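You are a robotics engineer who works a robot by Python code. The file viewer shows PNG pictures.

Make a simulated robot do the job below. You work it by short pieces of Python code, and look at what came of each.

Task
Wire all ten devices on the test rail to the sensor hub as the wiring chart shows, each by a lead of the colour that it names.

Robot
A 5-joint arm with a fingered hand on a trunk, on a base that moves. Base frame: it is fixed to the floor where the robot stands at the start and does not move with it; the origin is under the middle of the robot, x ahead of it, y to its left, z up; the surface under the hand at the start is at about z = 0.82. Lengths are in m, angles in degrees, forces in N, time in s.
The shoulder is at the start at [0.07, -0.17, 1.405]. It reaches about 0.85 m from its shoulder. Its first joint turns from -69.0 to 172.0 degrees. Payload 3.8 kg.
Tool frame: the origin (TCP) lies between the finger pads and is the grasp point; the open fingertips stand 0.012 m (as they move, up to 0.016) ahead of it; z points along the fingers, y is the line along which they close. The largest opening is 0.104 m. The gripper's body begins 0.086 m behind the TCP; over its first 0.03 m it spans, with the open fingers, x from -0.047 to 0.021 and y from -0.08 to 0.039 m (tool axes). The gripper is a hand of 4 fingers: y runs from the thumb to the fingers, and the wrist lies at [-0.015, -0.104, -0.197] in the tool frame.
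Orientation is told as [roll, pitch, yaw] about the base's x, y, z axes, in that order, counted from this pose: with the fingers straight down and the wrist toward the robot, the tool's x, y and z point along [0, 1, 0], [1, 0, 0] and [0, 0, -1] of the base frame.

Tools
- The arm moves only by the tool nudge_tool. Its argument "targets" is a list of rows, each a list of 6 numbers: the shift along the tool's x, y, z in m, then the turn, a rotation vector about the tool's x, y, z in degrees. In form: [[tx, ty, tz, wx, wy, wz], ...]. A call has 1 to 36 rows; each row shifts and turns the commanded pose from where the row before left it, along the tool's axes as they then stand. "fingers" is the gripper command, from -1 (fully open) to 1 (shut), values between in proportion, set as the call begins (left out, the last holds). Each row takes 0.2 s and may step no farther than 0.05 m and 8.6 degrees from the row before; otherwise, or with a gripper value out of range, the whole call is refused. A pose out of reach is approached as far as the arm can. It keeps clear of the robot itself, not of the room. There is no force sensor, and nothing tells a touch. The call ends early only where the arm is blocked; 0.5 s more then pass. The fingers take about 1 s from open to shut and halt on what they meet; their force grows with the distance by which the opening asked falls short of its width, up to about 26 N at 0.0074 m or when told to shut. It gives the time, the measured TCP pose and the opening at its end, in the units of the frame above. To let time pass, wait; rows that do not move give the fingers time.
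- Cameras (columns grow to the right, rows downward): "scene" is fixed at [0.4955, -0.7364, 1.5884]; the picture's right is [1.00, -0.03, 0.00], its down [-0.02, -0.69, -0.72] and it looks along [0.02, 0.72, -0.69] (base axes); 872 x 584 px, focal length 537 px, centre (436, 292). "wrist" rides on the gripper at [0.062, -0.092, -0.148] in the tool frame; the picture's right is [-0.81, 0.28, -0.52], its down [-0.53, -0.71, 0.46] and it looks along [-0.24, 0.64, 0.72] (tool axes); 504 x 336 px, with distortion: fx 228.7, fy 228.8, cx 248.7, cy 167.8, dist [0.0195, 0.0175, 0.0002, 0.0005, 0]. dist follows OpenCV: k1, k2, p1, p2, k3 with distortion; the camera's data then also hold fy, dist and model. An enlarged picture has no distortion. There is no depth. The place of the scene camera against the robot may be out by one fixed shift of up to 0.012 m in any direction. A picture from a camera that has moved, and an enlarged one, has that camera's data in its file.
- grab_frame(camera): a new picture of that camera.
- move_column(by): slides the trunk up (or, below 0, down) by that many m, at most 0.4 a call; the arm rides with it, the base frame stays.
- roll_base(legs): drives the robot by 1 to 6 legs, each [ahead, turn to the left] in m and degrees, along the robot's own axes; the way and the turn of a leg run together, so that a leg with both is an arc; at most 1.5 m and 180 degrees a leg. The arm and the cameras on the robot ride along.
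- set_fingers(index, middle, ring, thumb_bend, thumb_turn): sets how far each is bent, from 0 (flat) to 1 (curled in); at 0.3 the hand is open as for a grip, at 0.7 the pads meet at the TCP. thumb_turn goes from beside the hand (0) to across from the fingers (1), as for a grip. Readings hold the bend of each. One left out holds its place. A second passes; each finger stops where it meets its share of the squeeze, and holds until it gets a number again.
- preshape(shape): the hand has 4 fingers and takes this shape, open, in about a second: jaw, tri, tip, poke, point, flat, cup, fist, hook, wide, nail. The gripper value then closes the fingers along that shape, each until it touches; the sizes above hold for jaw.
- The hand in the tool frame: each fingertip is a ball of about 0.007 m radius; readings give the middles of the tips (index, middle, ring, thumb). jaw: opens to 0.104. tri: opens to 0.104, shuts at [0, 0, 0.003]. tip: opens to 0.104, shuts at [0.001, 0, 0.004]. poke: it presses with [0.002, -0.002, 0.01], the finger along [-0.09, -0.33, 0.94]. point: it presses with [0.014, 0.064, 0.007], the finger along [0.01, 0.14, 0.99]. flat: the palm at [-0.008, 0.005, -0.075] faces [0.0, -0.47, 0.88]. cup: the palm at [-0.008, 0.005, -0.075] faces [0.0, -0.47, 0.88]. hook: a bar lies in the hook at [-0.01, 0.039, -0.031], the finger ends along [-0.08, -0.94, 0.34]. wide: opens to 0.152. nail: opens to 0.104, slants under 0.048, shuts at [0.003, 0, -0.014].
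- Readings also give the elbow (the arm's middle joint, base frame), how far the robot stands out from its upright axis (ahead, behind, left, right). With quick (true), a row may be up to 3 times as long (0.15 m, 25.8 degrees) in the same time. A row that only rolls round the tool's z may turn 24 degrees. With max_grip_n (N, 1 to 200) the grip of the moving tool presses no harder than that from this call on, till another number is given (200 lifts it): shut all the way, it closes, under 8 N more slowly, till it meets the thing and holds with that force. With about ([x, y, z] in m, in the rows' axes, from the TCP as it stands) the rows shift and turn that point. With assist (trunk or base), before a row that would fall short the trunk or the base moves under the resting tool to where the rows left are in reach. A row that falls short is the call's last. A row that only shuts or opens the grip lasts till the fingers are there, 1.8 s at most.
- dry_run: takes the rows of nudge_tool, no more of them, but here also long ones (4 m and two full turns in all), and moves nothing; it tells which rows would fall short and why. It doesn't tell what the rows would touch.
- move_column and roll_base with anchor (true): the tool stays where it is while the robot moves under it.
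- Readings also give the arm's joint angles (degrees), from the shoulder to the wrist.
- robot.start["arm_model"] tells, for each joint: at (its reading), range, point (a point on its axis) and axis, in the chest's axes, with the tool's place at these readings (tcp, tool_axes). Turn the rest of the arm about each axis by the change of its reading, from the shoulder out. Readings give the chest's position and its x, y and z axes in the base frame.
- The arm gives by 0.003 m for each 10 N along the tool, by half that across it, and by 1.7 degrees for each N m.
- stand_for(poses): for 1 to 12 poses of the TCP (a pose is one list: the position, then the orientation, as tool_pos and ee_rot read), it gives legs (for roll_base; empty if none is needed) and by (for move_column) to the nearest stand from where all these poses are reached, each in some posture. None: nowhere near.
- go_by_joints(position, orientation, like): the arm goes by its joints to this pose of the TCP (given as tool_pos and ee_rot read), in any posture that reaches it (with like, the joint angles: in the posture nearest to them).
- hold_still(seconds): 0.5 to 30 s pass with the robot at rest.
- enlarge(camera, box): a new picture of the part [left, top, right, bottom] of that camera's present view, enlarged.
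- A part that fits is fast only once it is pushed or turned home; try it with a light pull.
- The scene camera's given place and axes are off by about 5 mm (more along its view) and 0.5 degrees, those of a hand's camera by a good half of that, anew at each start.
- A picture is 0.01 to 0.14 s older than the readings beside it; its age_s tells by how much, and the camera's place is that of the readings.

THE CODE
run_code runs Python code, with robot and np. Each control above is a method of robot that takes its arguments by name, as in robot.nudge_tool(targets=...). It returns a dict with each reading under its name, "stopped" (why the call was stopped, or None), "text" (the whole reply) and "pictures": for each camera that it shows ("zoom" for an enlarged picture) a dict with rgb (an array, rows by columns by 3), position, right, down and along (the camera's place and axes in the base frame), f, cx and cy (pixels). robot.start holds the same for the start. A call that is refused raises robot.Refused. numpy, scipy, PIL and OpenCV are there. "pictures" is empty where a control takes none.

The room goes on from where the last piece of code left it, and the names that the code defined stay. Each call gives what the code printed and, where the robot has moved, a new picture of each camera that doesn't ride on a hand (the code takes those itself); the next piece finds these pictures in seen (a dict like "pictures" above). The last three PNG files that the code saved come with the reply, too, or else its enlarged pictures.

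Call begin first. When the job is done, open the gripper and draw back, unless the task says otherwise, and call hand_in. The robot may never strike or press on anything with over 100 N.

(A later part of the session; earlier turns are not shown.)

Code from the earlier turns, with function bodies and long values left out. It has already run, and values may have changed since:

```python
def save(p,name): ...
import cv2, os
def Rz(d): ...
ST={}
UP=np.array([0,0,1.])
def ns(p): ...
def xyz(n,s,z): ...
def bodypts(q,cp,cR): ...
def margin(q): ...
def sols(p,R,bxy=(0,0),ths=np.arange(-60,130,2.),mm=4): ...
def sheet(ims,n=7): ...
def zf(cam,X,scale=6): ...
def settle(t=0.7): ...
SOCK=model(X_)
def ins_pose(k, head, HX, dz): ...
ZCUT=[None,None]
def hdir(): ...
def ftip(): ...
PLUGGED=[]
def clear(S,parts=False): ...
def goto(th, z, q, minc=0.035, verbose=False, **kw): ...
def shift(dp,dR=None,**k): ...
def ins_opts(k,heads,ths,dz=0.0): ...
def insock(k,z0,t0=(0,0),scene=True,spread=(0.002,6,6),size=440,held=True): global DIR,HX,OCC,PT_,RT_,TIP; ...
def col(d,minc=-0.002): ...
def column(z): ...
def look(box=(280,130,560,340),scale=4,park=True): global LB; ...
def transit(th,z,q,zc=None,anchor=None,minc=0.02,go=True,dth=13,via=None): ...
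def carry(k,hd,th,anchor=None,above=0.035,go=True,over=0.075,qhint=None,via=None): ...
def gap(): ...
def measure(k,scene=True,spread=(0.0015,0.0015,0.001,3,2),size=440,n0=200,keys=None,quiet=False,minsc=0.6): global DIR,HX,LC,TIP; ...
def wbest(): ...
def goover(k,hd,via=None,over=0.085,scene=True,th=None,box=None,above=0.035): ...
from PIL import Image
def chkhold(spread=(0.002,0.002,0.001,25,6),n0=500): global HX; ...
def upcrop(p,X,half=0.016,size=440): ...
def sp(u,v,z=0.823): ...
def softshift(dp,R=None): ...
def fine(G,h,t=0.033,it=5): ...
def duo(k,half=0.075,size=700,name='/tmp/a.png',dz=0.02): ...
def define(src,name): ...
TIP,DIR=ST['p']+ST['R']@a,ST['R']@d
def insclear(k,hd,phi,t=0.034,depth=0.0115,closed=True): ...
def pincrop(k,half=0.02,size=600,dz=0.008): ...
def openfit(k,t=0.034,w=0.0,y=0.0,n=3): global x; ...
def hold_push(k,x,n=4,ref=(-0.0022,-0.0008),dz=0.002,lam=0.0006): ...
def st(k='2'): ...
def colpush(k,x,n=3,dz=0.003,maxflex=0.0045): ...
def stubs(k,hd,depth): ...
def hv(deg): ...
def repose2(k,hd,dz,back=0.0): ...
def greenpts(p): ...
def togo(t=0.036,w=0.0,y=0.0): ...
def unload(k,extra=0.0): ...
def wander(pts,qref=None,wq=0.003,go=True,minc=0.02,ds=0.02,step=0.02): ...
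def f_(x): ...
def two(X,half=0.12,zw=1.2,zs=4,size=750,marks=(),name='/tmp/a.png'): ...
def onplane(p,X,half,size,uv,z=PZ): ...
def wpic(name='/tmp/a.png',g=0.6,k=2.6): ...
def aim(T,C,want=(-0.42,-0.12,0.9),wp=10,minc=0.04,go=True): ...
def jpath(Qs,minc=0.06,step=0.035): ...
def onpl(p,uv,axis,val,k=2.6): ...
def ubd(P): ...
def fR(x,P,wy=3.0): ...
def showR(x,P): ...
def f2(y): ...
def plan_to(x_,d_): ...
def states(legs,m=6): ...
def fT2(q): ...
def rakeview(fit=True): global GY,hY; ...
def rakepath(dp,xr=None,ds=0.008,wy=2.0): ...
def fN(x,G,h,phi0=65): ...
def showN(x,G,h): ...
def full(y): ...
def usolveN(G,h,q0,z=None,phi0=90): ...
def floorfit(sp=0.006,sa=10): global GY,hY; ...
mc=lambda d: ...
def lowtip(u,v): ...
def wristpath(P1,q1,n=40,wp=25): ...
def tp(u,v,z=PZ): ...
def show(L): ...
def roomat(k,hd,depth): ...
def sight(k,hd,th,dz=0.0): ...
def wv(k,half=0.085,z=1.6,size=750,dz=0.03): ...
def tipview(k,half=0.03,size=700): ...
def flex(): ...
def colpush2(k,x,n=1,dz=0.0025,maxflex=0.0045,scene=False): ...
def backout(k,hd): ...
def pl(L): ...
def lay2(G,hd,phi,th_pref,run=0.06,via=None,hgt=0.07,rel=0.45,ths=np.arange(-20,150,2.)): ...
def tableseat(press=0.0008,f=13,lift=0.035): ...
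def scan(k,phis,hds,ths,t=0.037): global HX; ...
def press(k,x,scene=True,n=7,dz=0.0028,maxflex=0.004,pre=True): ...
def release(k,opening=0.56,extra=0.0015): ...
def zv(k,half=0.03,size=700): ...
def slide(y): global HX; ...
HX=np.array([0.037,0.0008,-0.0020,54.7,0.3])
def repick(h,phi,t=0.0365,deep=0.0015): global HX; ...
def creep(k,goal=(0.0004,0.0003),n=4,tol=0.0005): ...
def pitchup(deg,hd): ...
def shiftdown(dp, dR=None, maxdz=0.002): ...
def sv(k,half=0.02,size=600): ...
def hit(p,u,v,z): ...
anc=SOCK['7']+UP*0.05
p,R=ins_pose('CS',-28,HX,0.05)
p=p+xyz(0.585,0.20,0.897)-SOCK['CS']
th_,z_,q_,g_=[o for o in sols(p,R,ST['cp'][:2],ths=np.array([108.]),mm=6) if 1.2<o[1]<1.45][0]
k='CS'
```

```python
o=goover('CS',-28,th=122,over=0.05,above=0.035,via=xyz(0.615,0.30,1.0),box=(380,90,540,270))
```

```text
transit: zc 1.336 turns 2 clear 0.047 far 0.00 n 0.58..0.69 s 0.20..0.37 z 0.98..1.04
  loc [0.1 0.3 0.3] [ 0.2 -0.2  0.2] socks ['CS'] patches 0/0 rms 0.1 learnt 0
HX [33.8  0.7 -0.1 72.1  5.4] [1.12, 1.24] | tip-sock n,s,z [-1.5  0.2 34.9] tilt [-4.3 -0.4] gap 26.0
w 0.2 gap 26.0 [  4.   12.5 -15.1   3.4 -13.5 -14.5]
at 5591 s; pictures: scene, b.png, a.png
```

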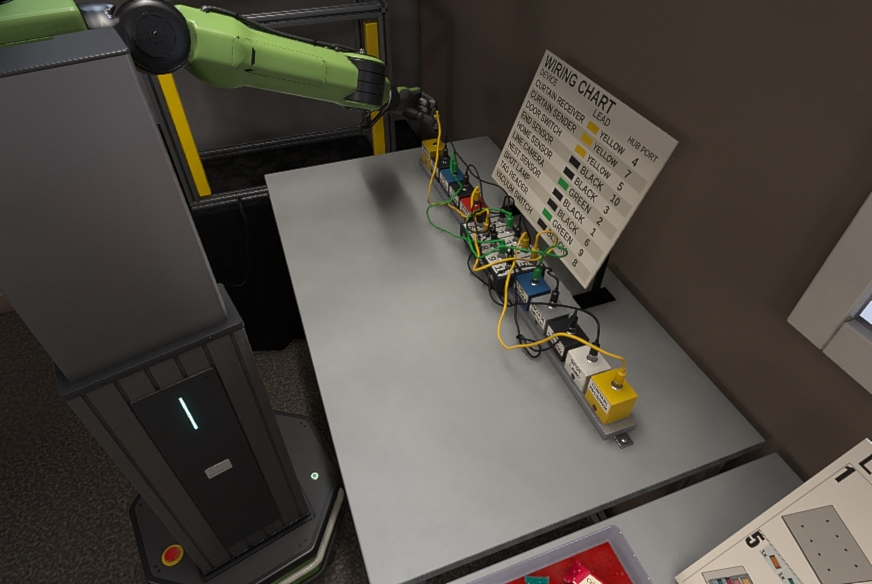

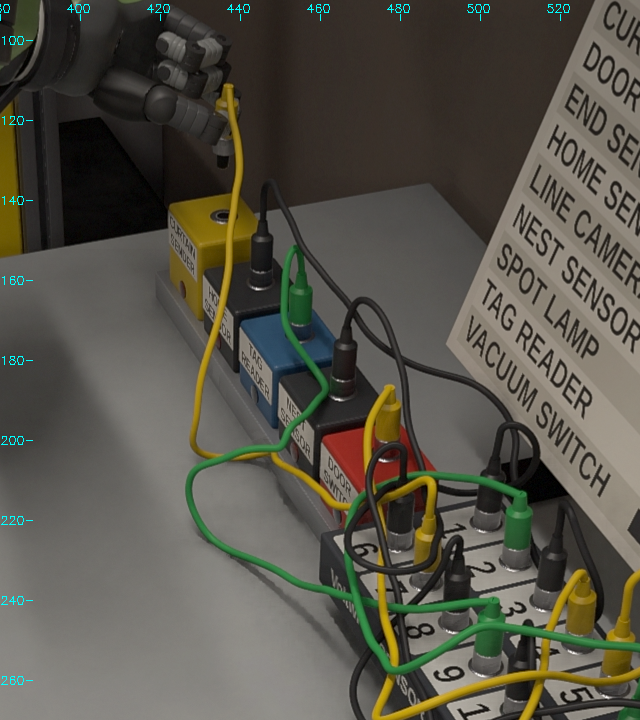

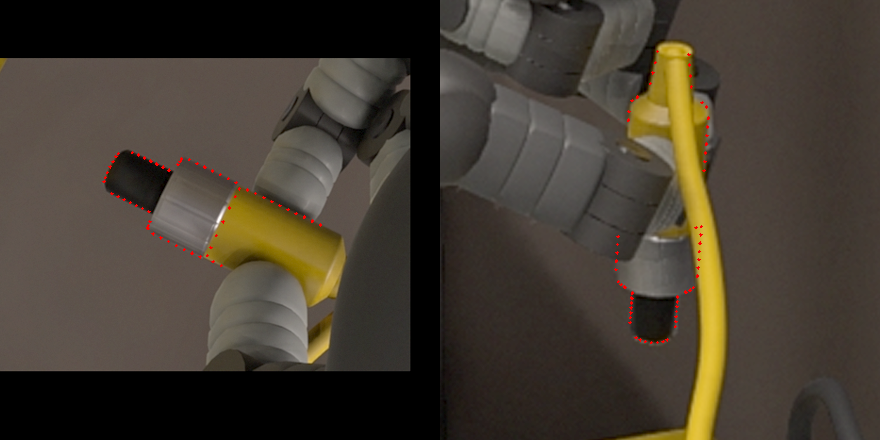

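```python
repose(k,-28,0.016); o=measure(k,scene=True); print(wbest(),ftip())
ok=align3(k); ZCUT[1]=None; print(ok); save(tipview(k),'/tmp/c.png')
```

```text
loc [-0.2  0.9 -0.5] [-0.   0.4  0.6] socks ['CS'] patches 0/0 rms 0.1 learnt 0
HX [33.9  0.8 -0.1 70.7  6. ] [1.15, 1.16] | tip-sock n,s,z [-0.2  0.3 17.1] tilt [ 1.4 -0.2] gap 26.0
0.3 [  4.   12.5 -15.1   3.4 -13.5 -14.5]
  loc [-0.2  0.9 -0.5] [-0.   0.4  0.6] socks ['CS'] patches 0/0 rms 0.1 learnt 0
HX [33.9  0.8 -0.1 70.5  6.1] [1.19, 1.14] | tip-sock n,s,z [-0.1  0.3 17.1] tilt [ 1.5 -0.3] gap 26.0
HX [34.   1.2  0.3 72.   5.1] [1.12, 1.07] | tip-sock n,s,z [-0.7  0.2  3.3] tilt [-0.  -0.6] gap 26.0
HX [34.1  2.2  1.  72.4  4.6] [1.19, 1.15] | tip-sock n,s,z [-0.6 -0.3  2.5] tilt [-0.6 -0.7] gap 26.0
head -30.0 w 0.3 [  4.   12.5 -15.1   3.4 -13.5 -14.5]
True
at 5603 s; pictures: scene, a.png, c.png
```

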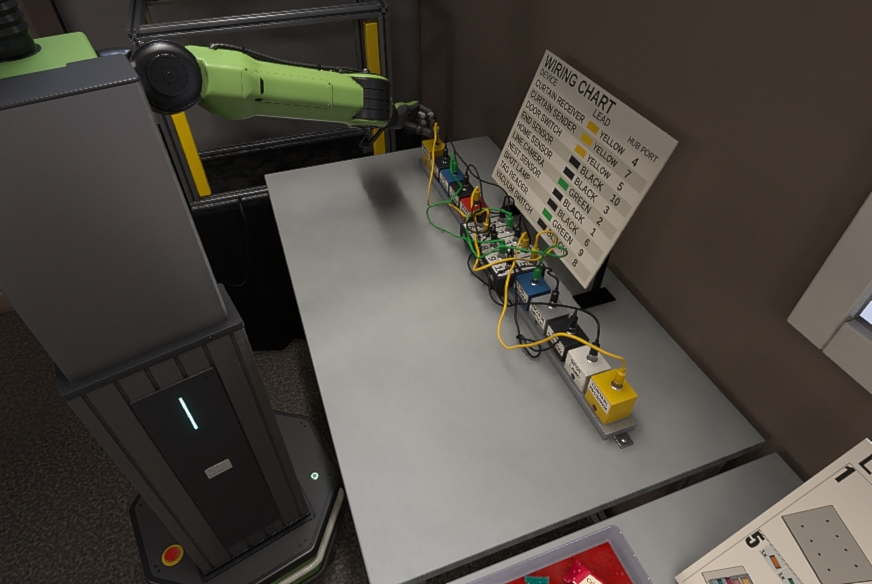

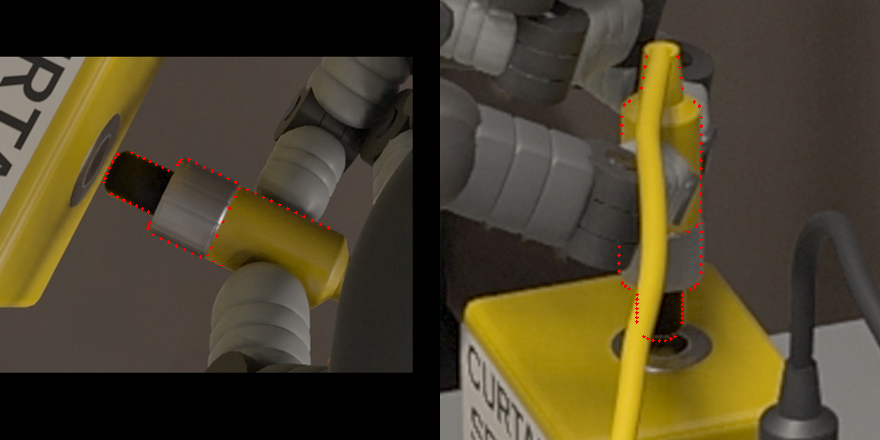

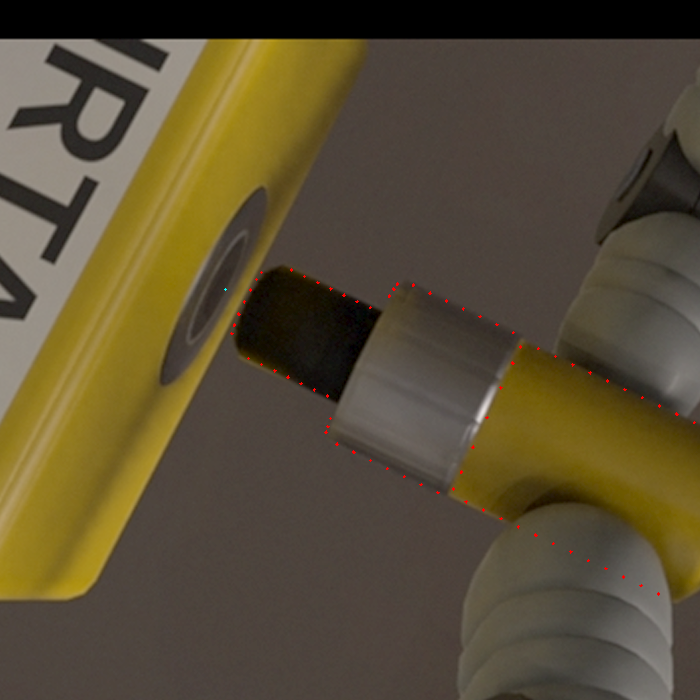

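```python
creep(k,goal=(0.0001,0.0001),n=2,tol=0.0005); mfix(k)
e=ns(TIP-SOCK[k]); col(-e[2]-0.003); settle(0.5); mfix(k)
save(np.hstack([sv(k,size=700),tipview(k)]),'/tmp/c.png'); print(flex(),gap(),wbest())
```

```text
tip-sock [1.  1.  3.2] tilt [-0.7 -0.8]
   tip-sock [-0.4 -0.   2. ] tilt [-0.5 -0.8]
  loc [0. 0. 0.] [0. 0. 0.] socks [] patches 0/0 rms 0.0 learnt 0
   tip-sock [-0.4 -0.   2. ] tilt [-0.5 -0.8]
  loc [0. 0. 0.] [0. 0. 0.] socks [] patches 0/0 rms 0.0 learnt 0
   tip-sock [ 0.9 -1.1 -2.7] tilt [-0.7 -0.8]
0.0003302418233177361 26.0 0.3
at 5606 s; pictures: scene, c.png
```

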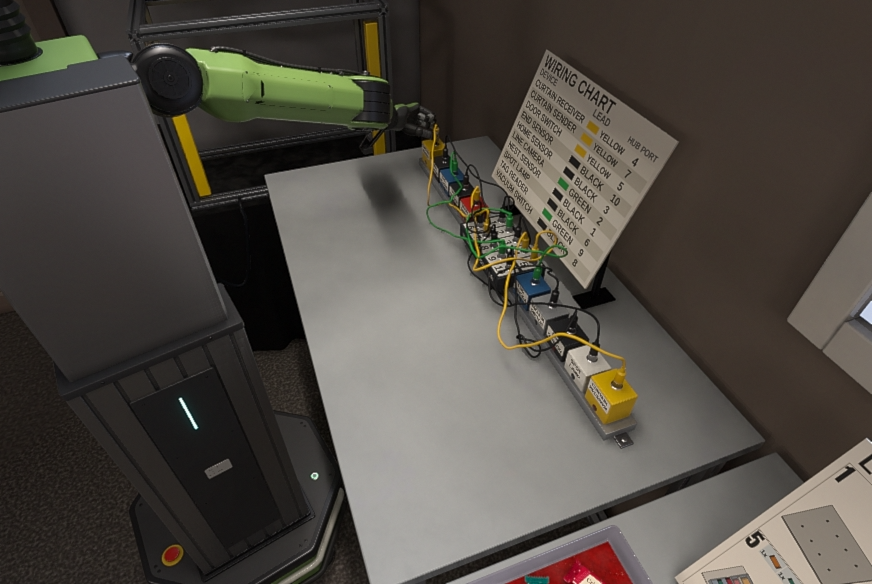

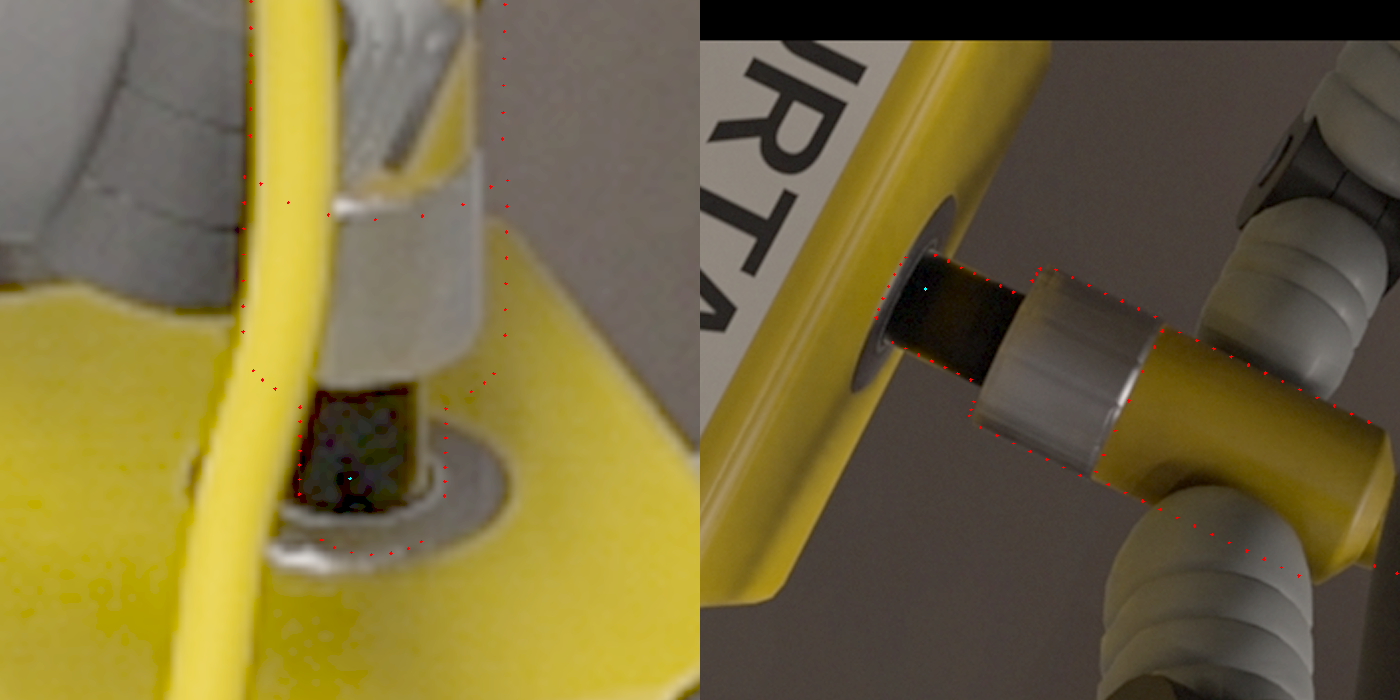

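```python
x,o=insock(k,0.0024,(0,0),scene=True,spread=(0.0015,3,3),size=600)
for i in range(3):
    x=colpush2(k,x,n=1,dz=0.0022,scene=True)
    if x[0]>0.0048 or flex()>0.002: break
save(np.hstack([sv(k,size=600),zv(k,size=600)]),'/tmp/c.png'); print(flex(),gap(),wbest())
```

```text
CS depth 2.3 tilt n 1.4 s 0.3 [0.74, 0.88] HX [33.8  0.6 -0.3 71.   6.6] tool [11.5 -7.4 29.5] [  4.   12.5 -15.1   3.4 -13.5 -14.5]
CS depth 2.5 tilt n 0.7 s -2.4 [0.78, 0.9] HX [33.   0.5  0.4 70.3  3.8] tool [11.6 -5.4 28.5] [  3.1  12.6 -14.2   2.2 -13.3 -14.6]
   chest z 1.2558 flex 0.0001 gap 25.9 w -0.5
CS depth 5.0 tilt n 1.4 s -3.0 [0.72, 1.03] HX [32.6  1.8  1.4 69.6  3.5] tool [ 9.7 -5.7 25.5] [  3.1  12.6 -14.2   2.3 -12.4 -16.6]
   chest z 1.2519 flex 0.0002 gap 25.0 w 0.1
0.00022340512051366362 25.0 0.1
at 5609 s; pictures: scene, b.png, c.png
```

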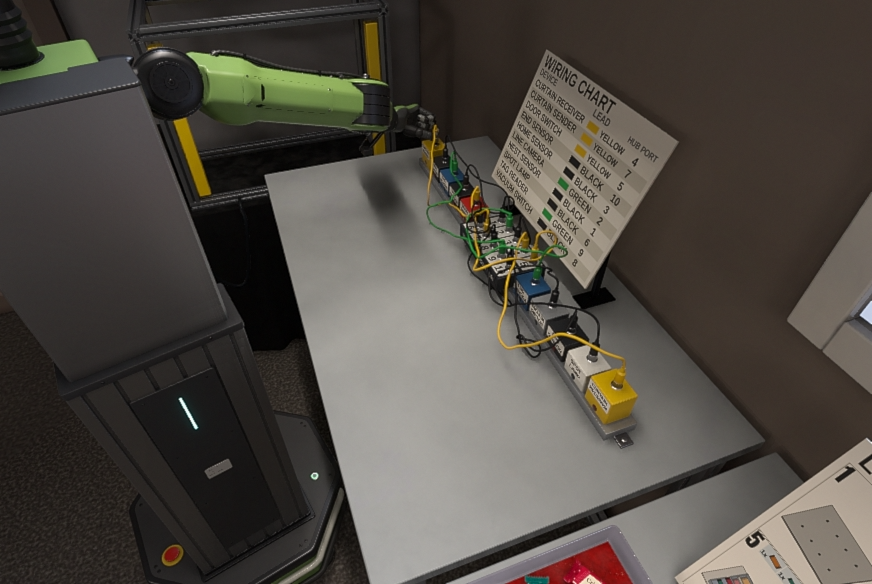

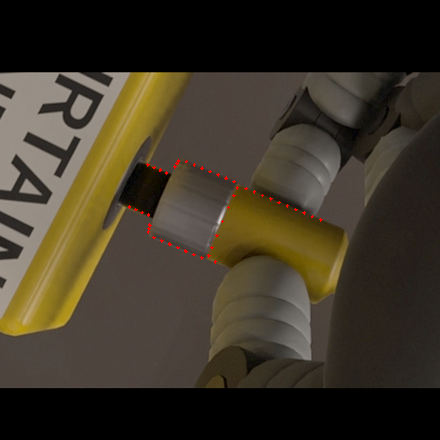

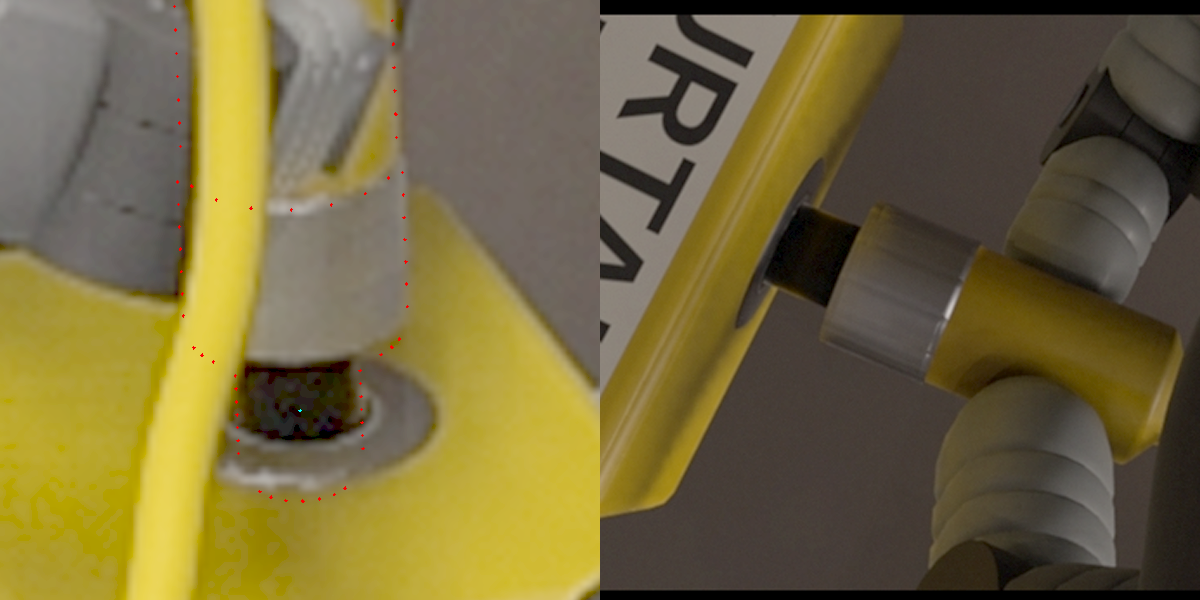

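```python
x=press(k,x,scene=True)
```

```text
CS depth 6.1 tilt n 0.7 s -1.9 [0.6, 0.67] HX [32.2 -0.7  0.8 70.5  4.1] tool [12.5 -7.3 24.1] [  3.1  12.6 -14.2   1.8 -10.9 -15.6]
   flex 0.0004 gap 23.5 w -0.6
CS depth 7.3 tilt n 0.1 s -3.7 [0.56, 0.68] HX [31.8 -0.5  1.1 70.4  2.1] tool [12.5 -6.6 22.6] [  3.1  12.6 -14.2   1.  -11.  -15.5]
   flex 0.0010 gap 23.6 w -0.8
CS depth 10.5 tilt n 0.7 s -1.9 [0.43, 0.79] HX [32.   0.6  1.7 70.6  3.8] tool [11.  -7.5 19.5] [  3.1  12.6 -14.2   2.6 -11.  -15.7]
   flex 0.0008 gap 23.6 w -0.6
CS depth 12.4 tilt n -0.2 s -2.9 [0.28, 0.64] HX [31.8 -0.1  2.1 71.2  2.3] tool [11.8 -7.5 17.5] [  3.1  12.6 -14.2   2.6 -11.  -15.7]
   flex 0.0019 gap 23.6 w -1.7
CS depth 11.3 tilt n -0.1 s -1.8 [0.4, 0.57] HX [30.8 -0.   1.2 71.5  3.3] tool [12.  -7.2 17.5] [  3.1  12.6 -14.2  -0.3 -11.1 -15.8]
   flex 0.0027 gap 23.7 w -0.6
at 5617 s; pictures: scene, b.png, a.png
```

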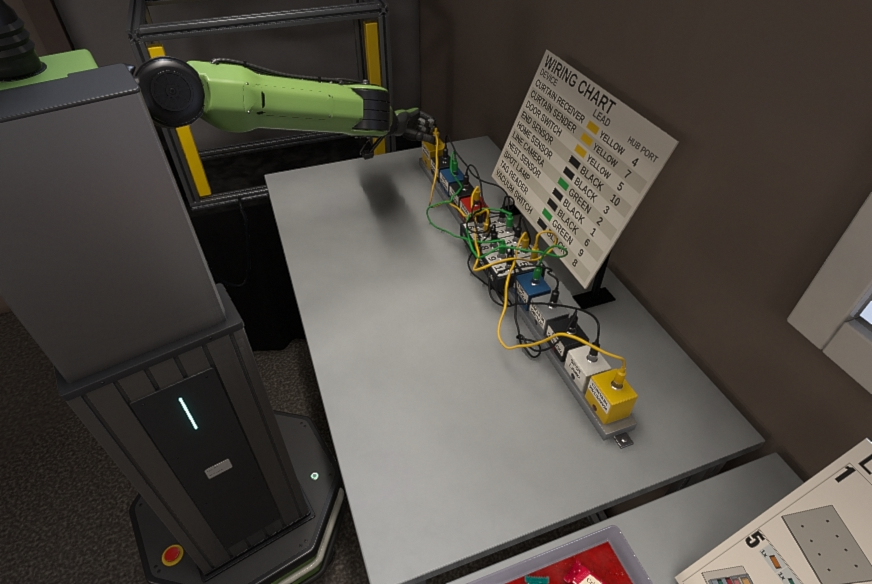

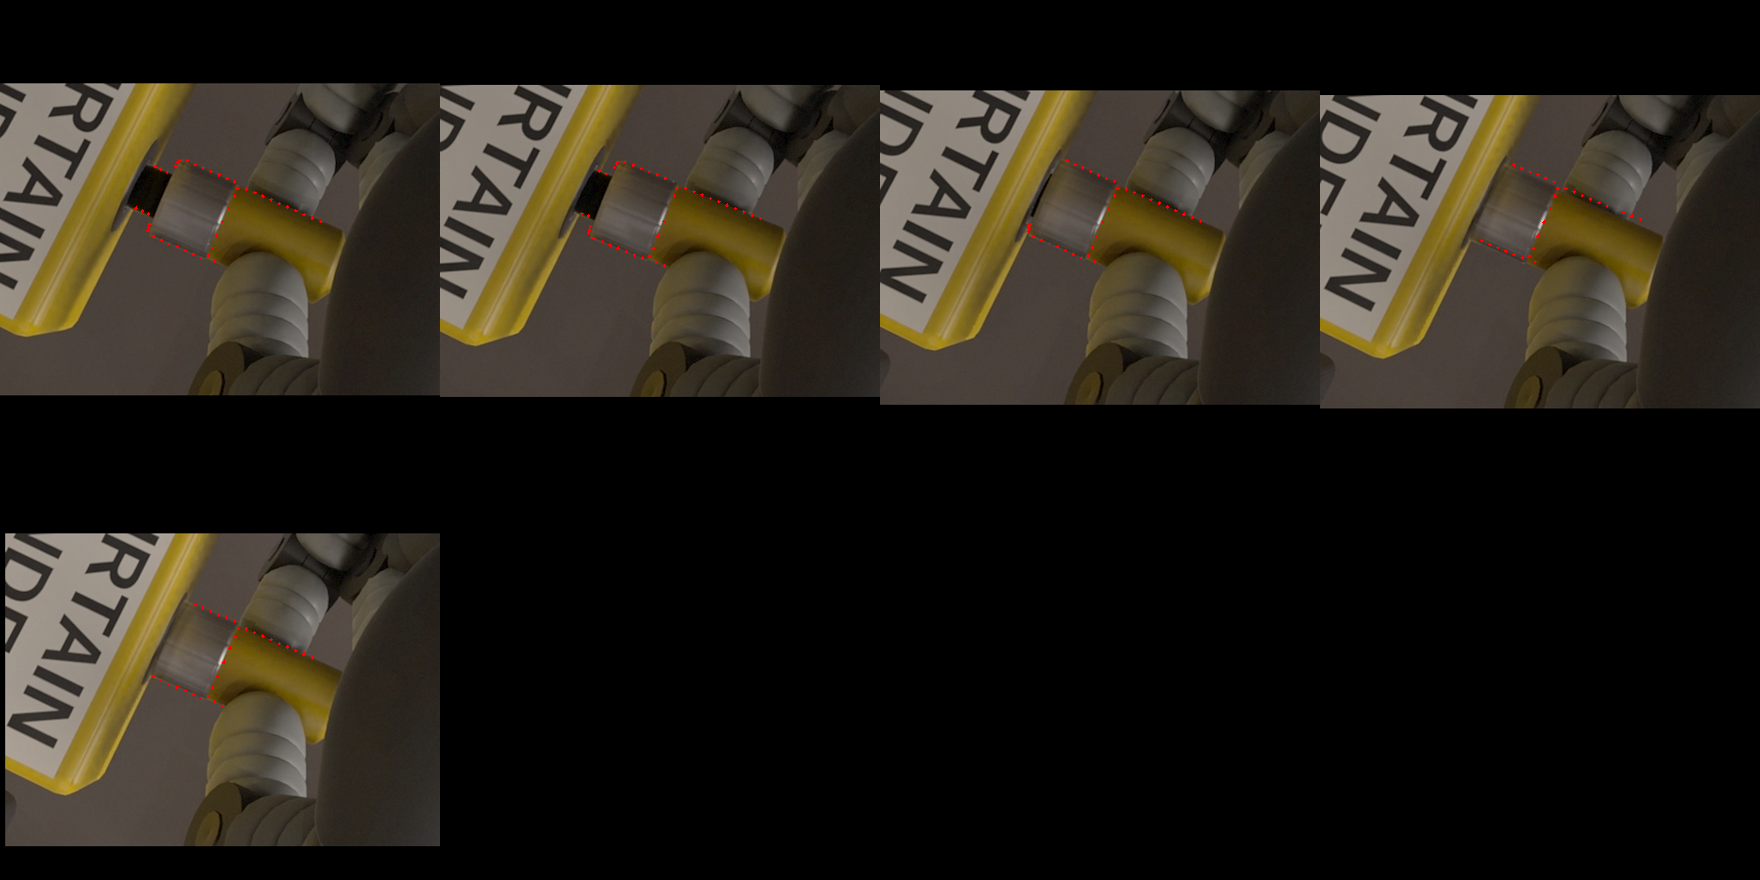

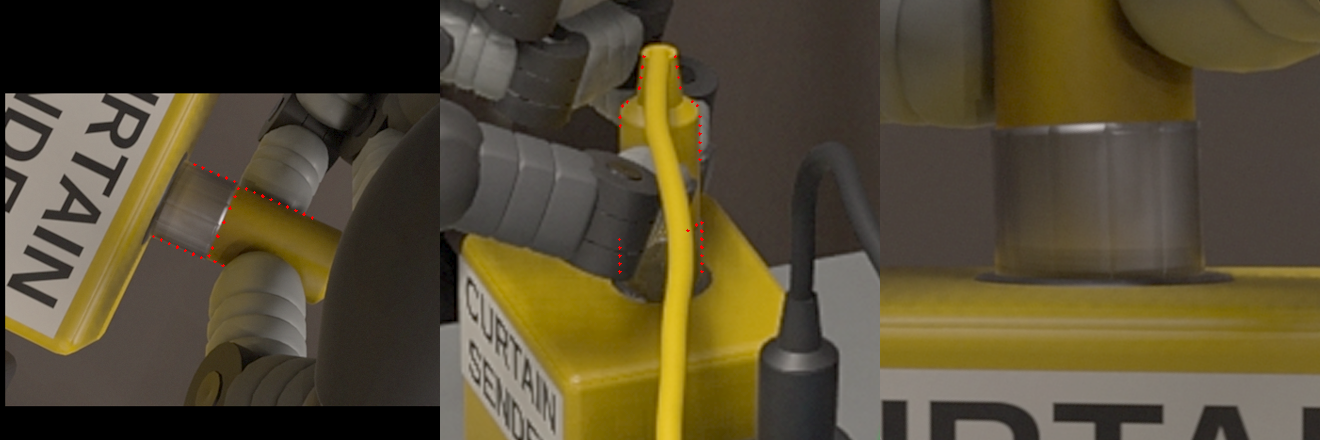

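```python
release(k,opening=0.62); rb=np.array(Image.open('/tmp/b.png').convert('RGB'))
HX[2]=0; h=hdir(); shift(UP*0.004); shift(-h*0.018+UP*0.004); settle(0.5)
look((390,95,490,195),6,park=False); i1=np.array(Image.open('/tmp/a.png').convert('RGB'))
shift(-h*0.03+UP*0.008); settle(0.5)
look((390,95,490,195),6,park=False); i2=np.array(Image.open('/tmp/a.png').convert('RGB'))
save(np.hstack([i1,i2]),'/tmp/a.png'); wpic('/tmp/c.png'); PLUGGED.append('CS')
```

```text
[11.6 -8.4 19.4] chest [-0.0004 -0.0602  1.2461] [0.0003 0.0008] rot [-72.4, 5.4, 80.3] [  3.1  12.6 -14.2   1.9 -10.6 -15.6]
at 5629 s; pictures: scene, b.png, a.png, c.png
```

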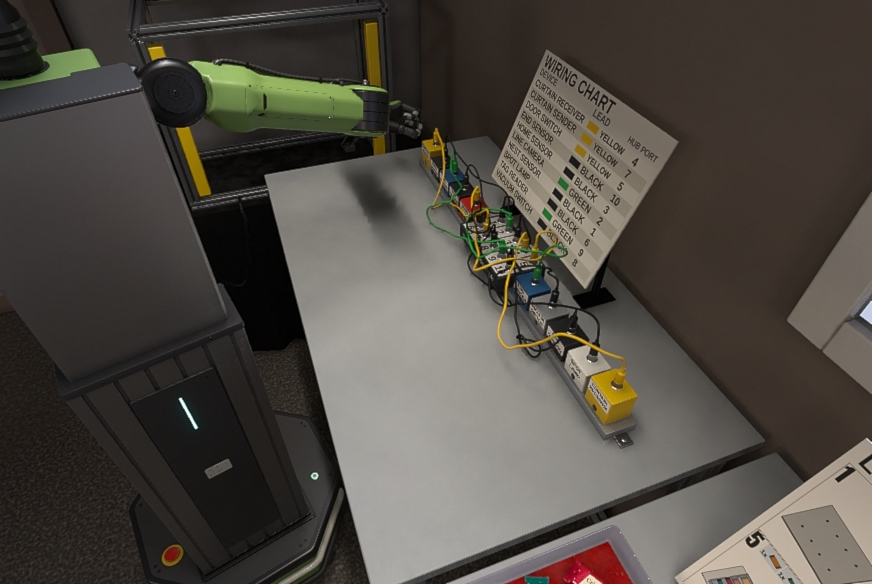

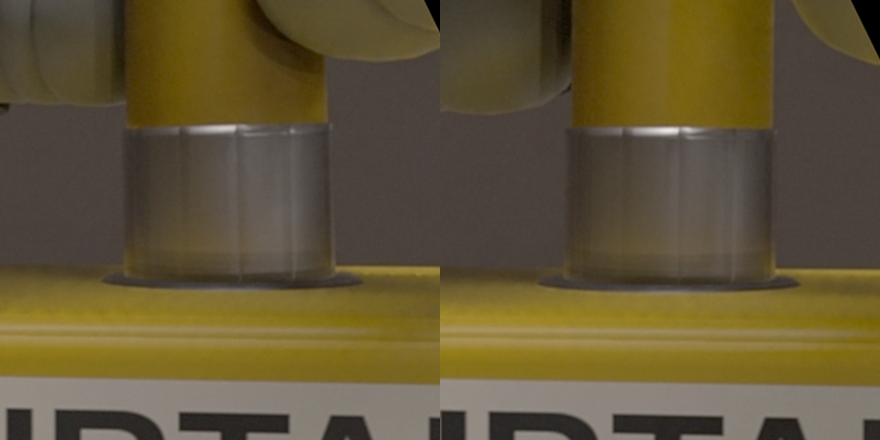

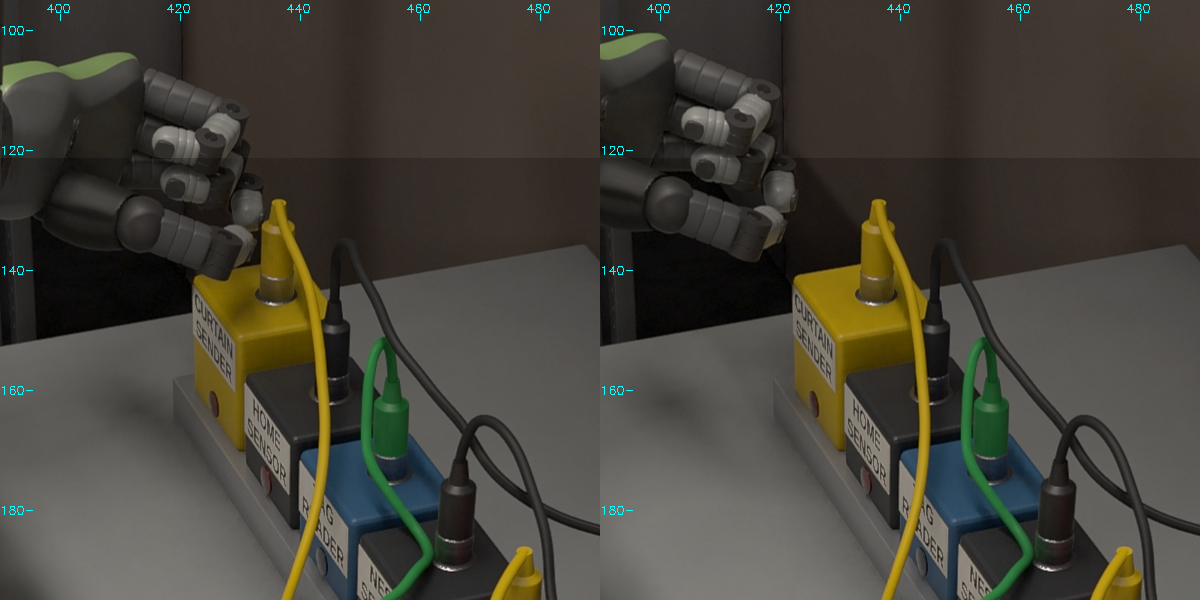

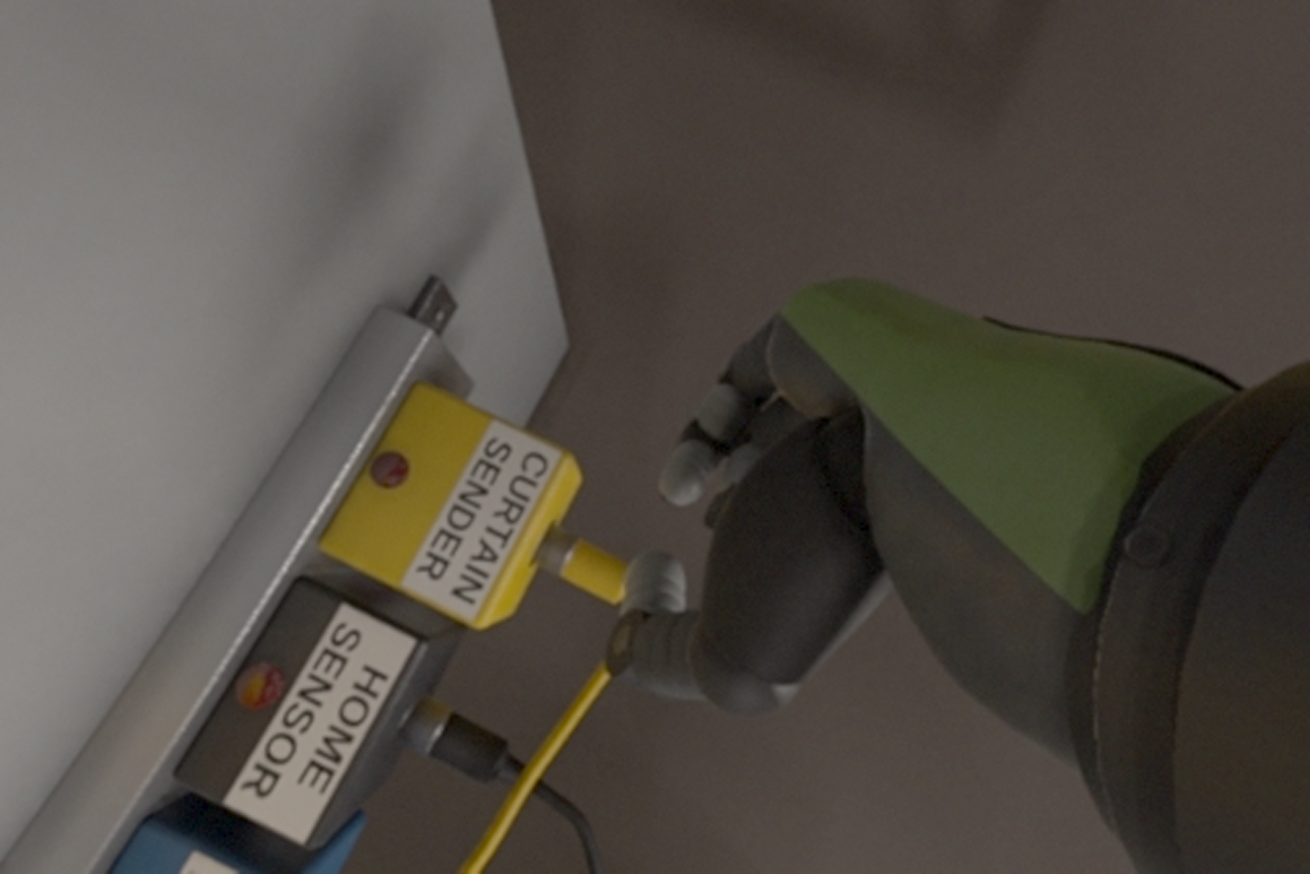

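```python
def shots(keys,size=360,half=0.016,cam='wrist'):
    ims=[]
    for j in keys:
        X=SOCK[j]
        try:
            p=zf(cam,X+UP*0.006,6); c=p['position']-X; im=upcrop(p,X+UP*0.006,half=half,size=size).copy()
            cv2.putText(im,'%s el%.0f d%.2f'%(j,np.degrees(np.arcsin(c[2]/np.linalg.norm(c))),np.linalg.norm(c)),(4,18),0,0.6,(0,255,255),2)
        except Exception as e:
            im=np.zeros((size,size,3),np.uint8); cv2.putText(im,j+' n/a',(4,18),0,0.6,(0,255,255),2)
        ims.append(im)
    return ims
save(sheet(shots(['CS','HS','TR']),3),'/tmp/b.png')
col(0.12); settle(0.5)
```

```text
at 5632 s; pictures: scene, b.png
```

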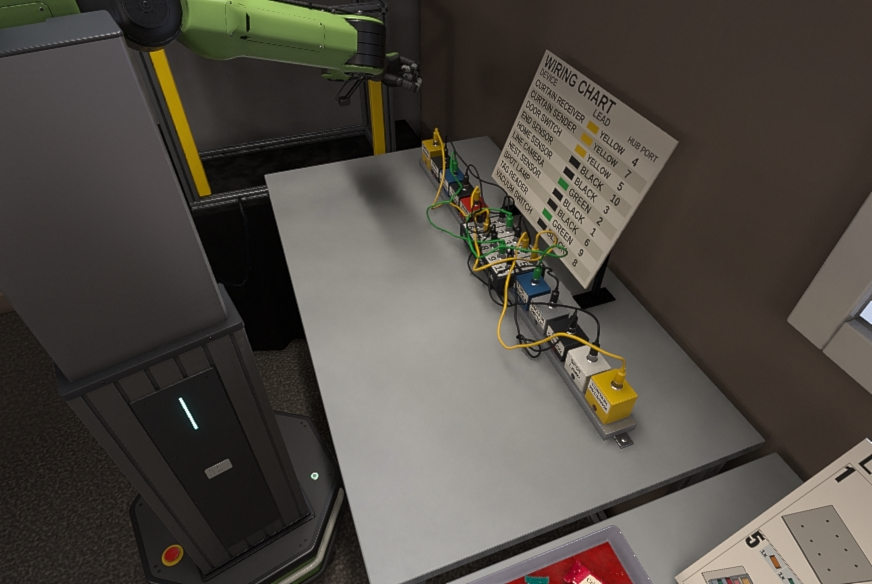

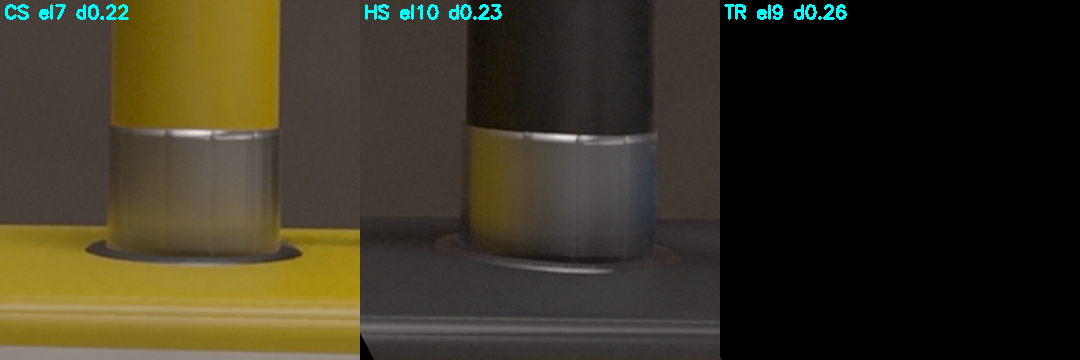

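```python
def viewfrom(n,s,z,hd,phi=60,go=True):
    hx=np.array([0.034,0,0,phi,0.]); p,R=ins_pose('LC',hd,hx,0); p=xyz(n,s,z)
    L=[(th,z_,q,g) for th,z_,q,g in sols(p,R,ST['cp'][:2],ths=np.arange(0,135,2.),mm=6) if 1.16<z_<1.40 and clear(bodypts(q,np.r_[ST['cp'][:2],z_],Rz(th))).min()>0.02]; assert L,'no posture'
    th,z_,q,g=min(L,key=lambda o:abs(o[0]-ST['th'])*0.05+max(20-margin(o[2]),0)*0.3+abs(o[1]-1.28)*10); print('view th',th,'z %.3f'%z_,np.round(q))
    if not go: return
    if ST['p'][2]<1.05: col(min(1.48-ST['cp'][2],1.07-ST['p'][2]))
    goto(th,min(z_+0.14,1.48),q,minc=0.06); column(z_); settle(0.6); print(np.round(ns(ST['p']),3))
viewfrom(0.535,0.17,0.935,-15)
save(sheet(shots(['TR','NS','DS','1','6','2','7','3']),4),'/tmp/b.png'); wpic('/tmp/a.png')
```

```text
view th 94.0 z 1.224 [-57. 112. 135. -94.  76.]
[0.532 0.177 0.933]
at 5640 s; pictures: scene, b.png, a.png
```

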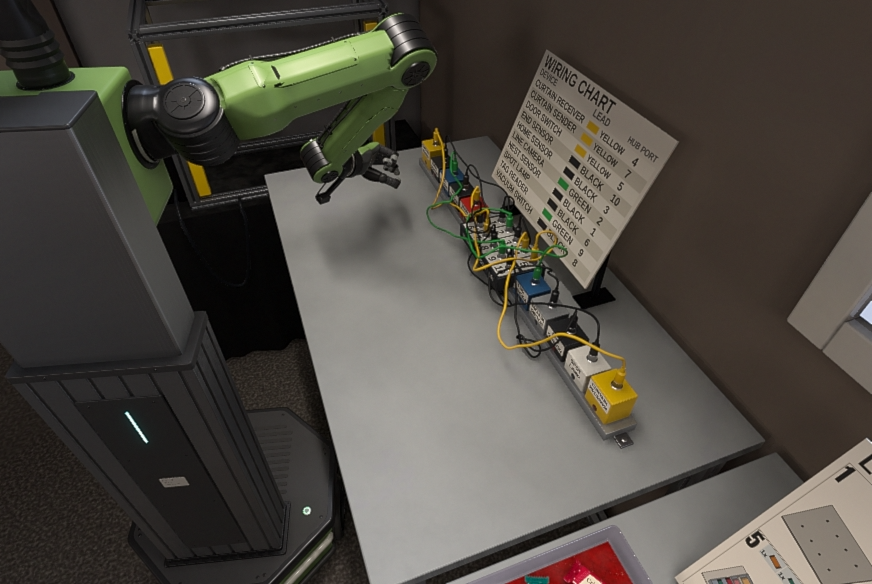

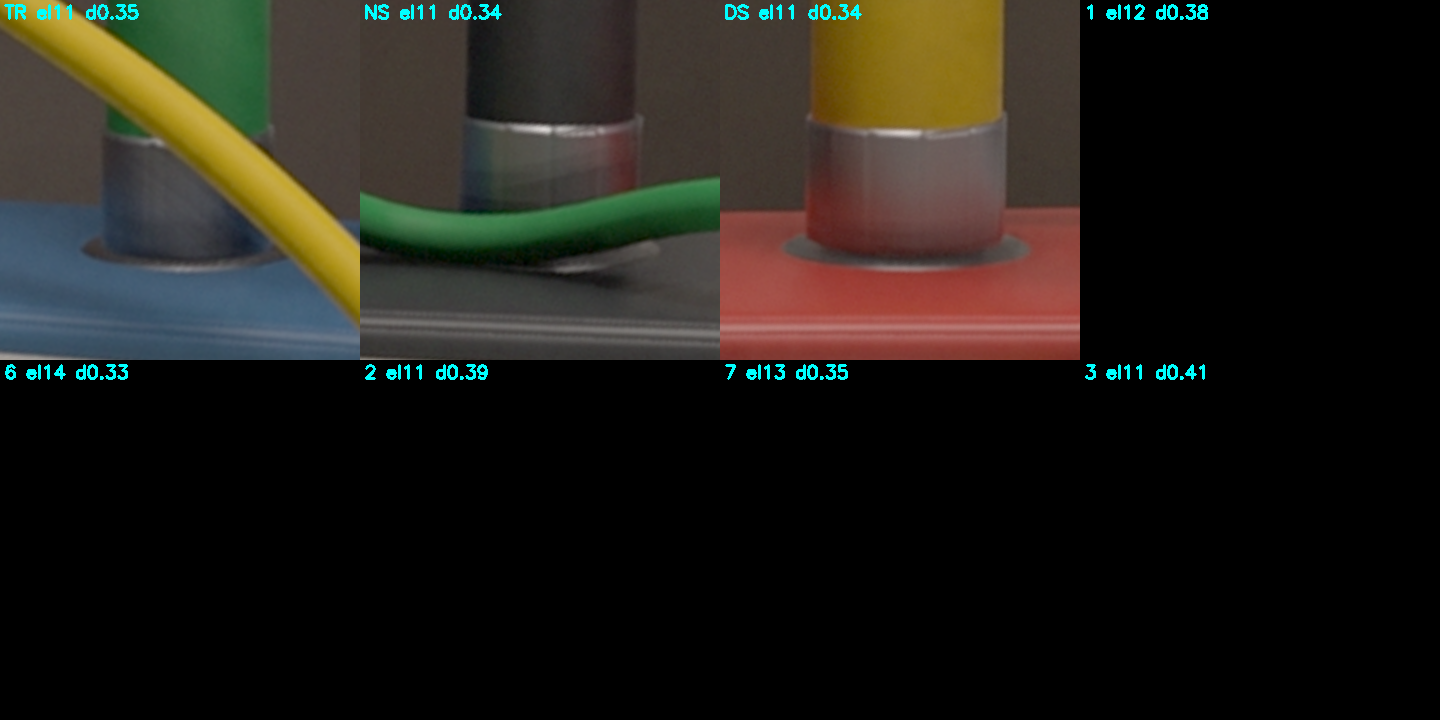

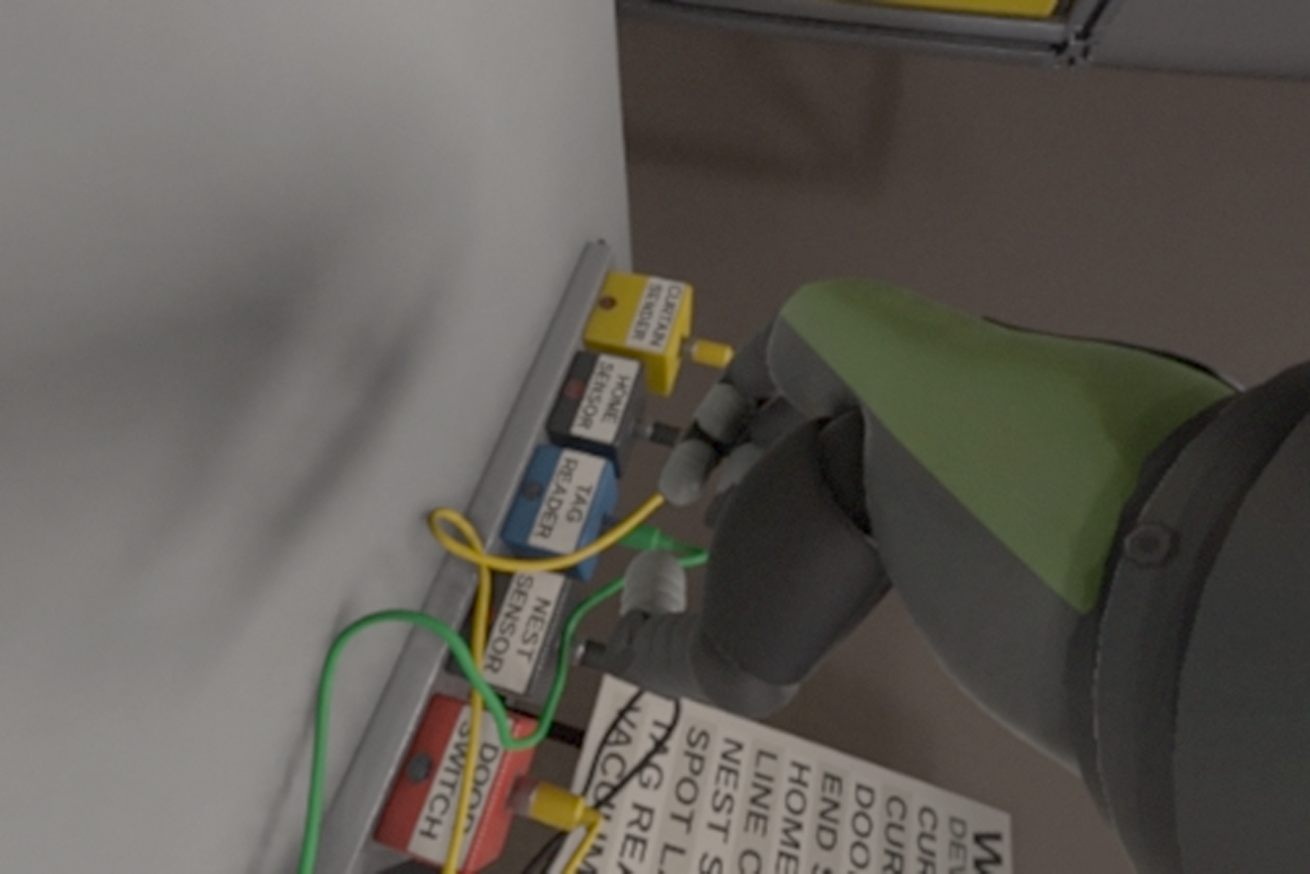

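```python
viewfrom(0.515,-0.085,0.935,-15)
save(sheet(shots(['1','2','3','4','5','6','7','8','9','10'],size=350),5),'/tmp/b.png'); wpic('/tmp/a.png')
```

```text
view th 46.0 z 1.342 [-20.  18. 120. -34. -52.]
[ 0.514 -0.086  0.934]
at 5654 s; pictures: scene, b.png, a.png
```

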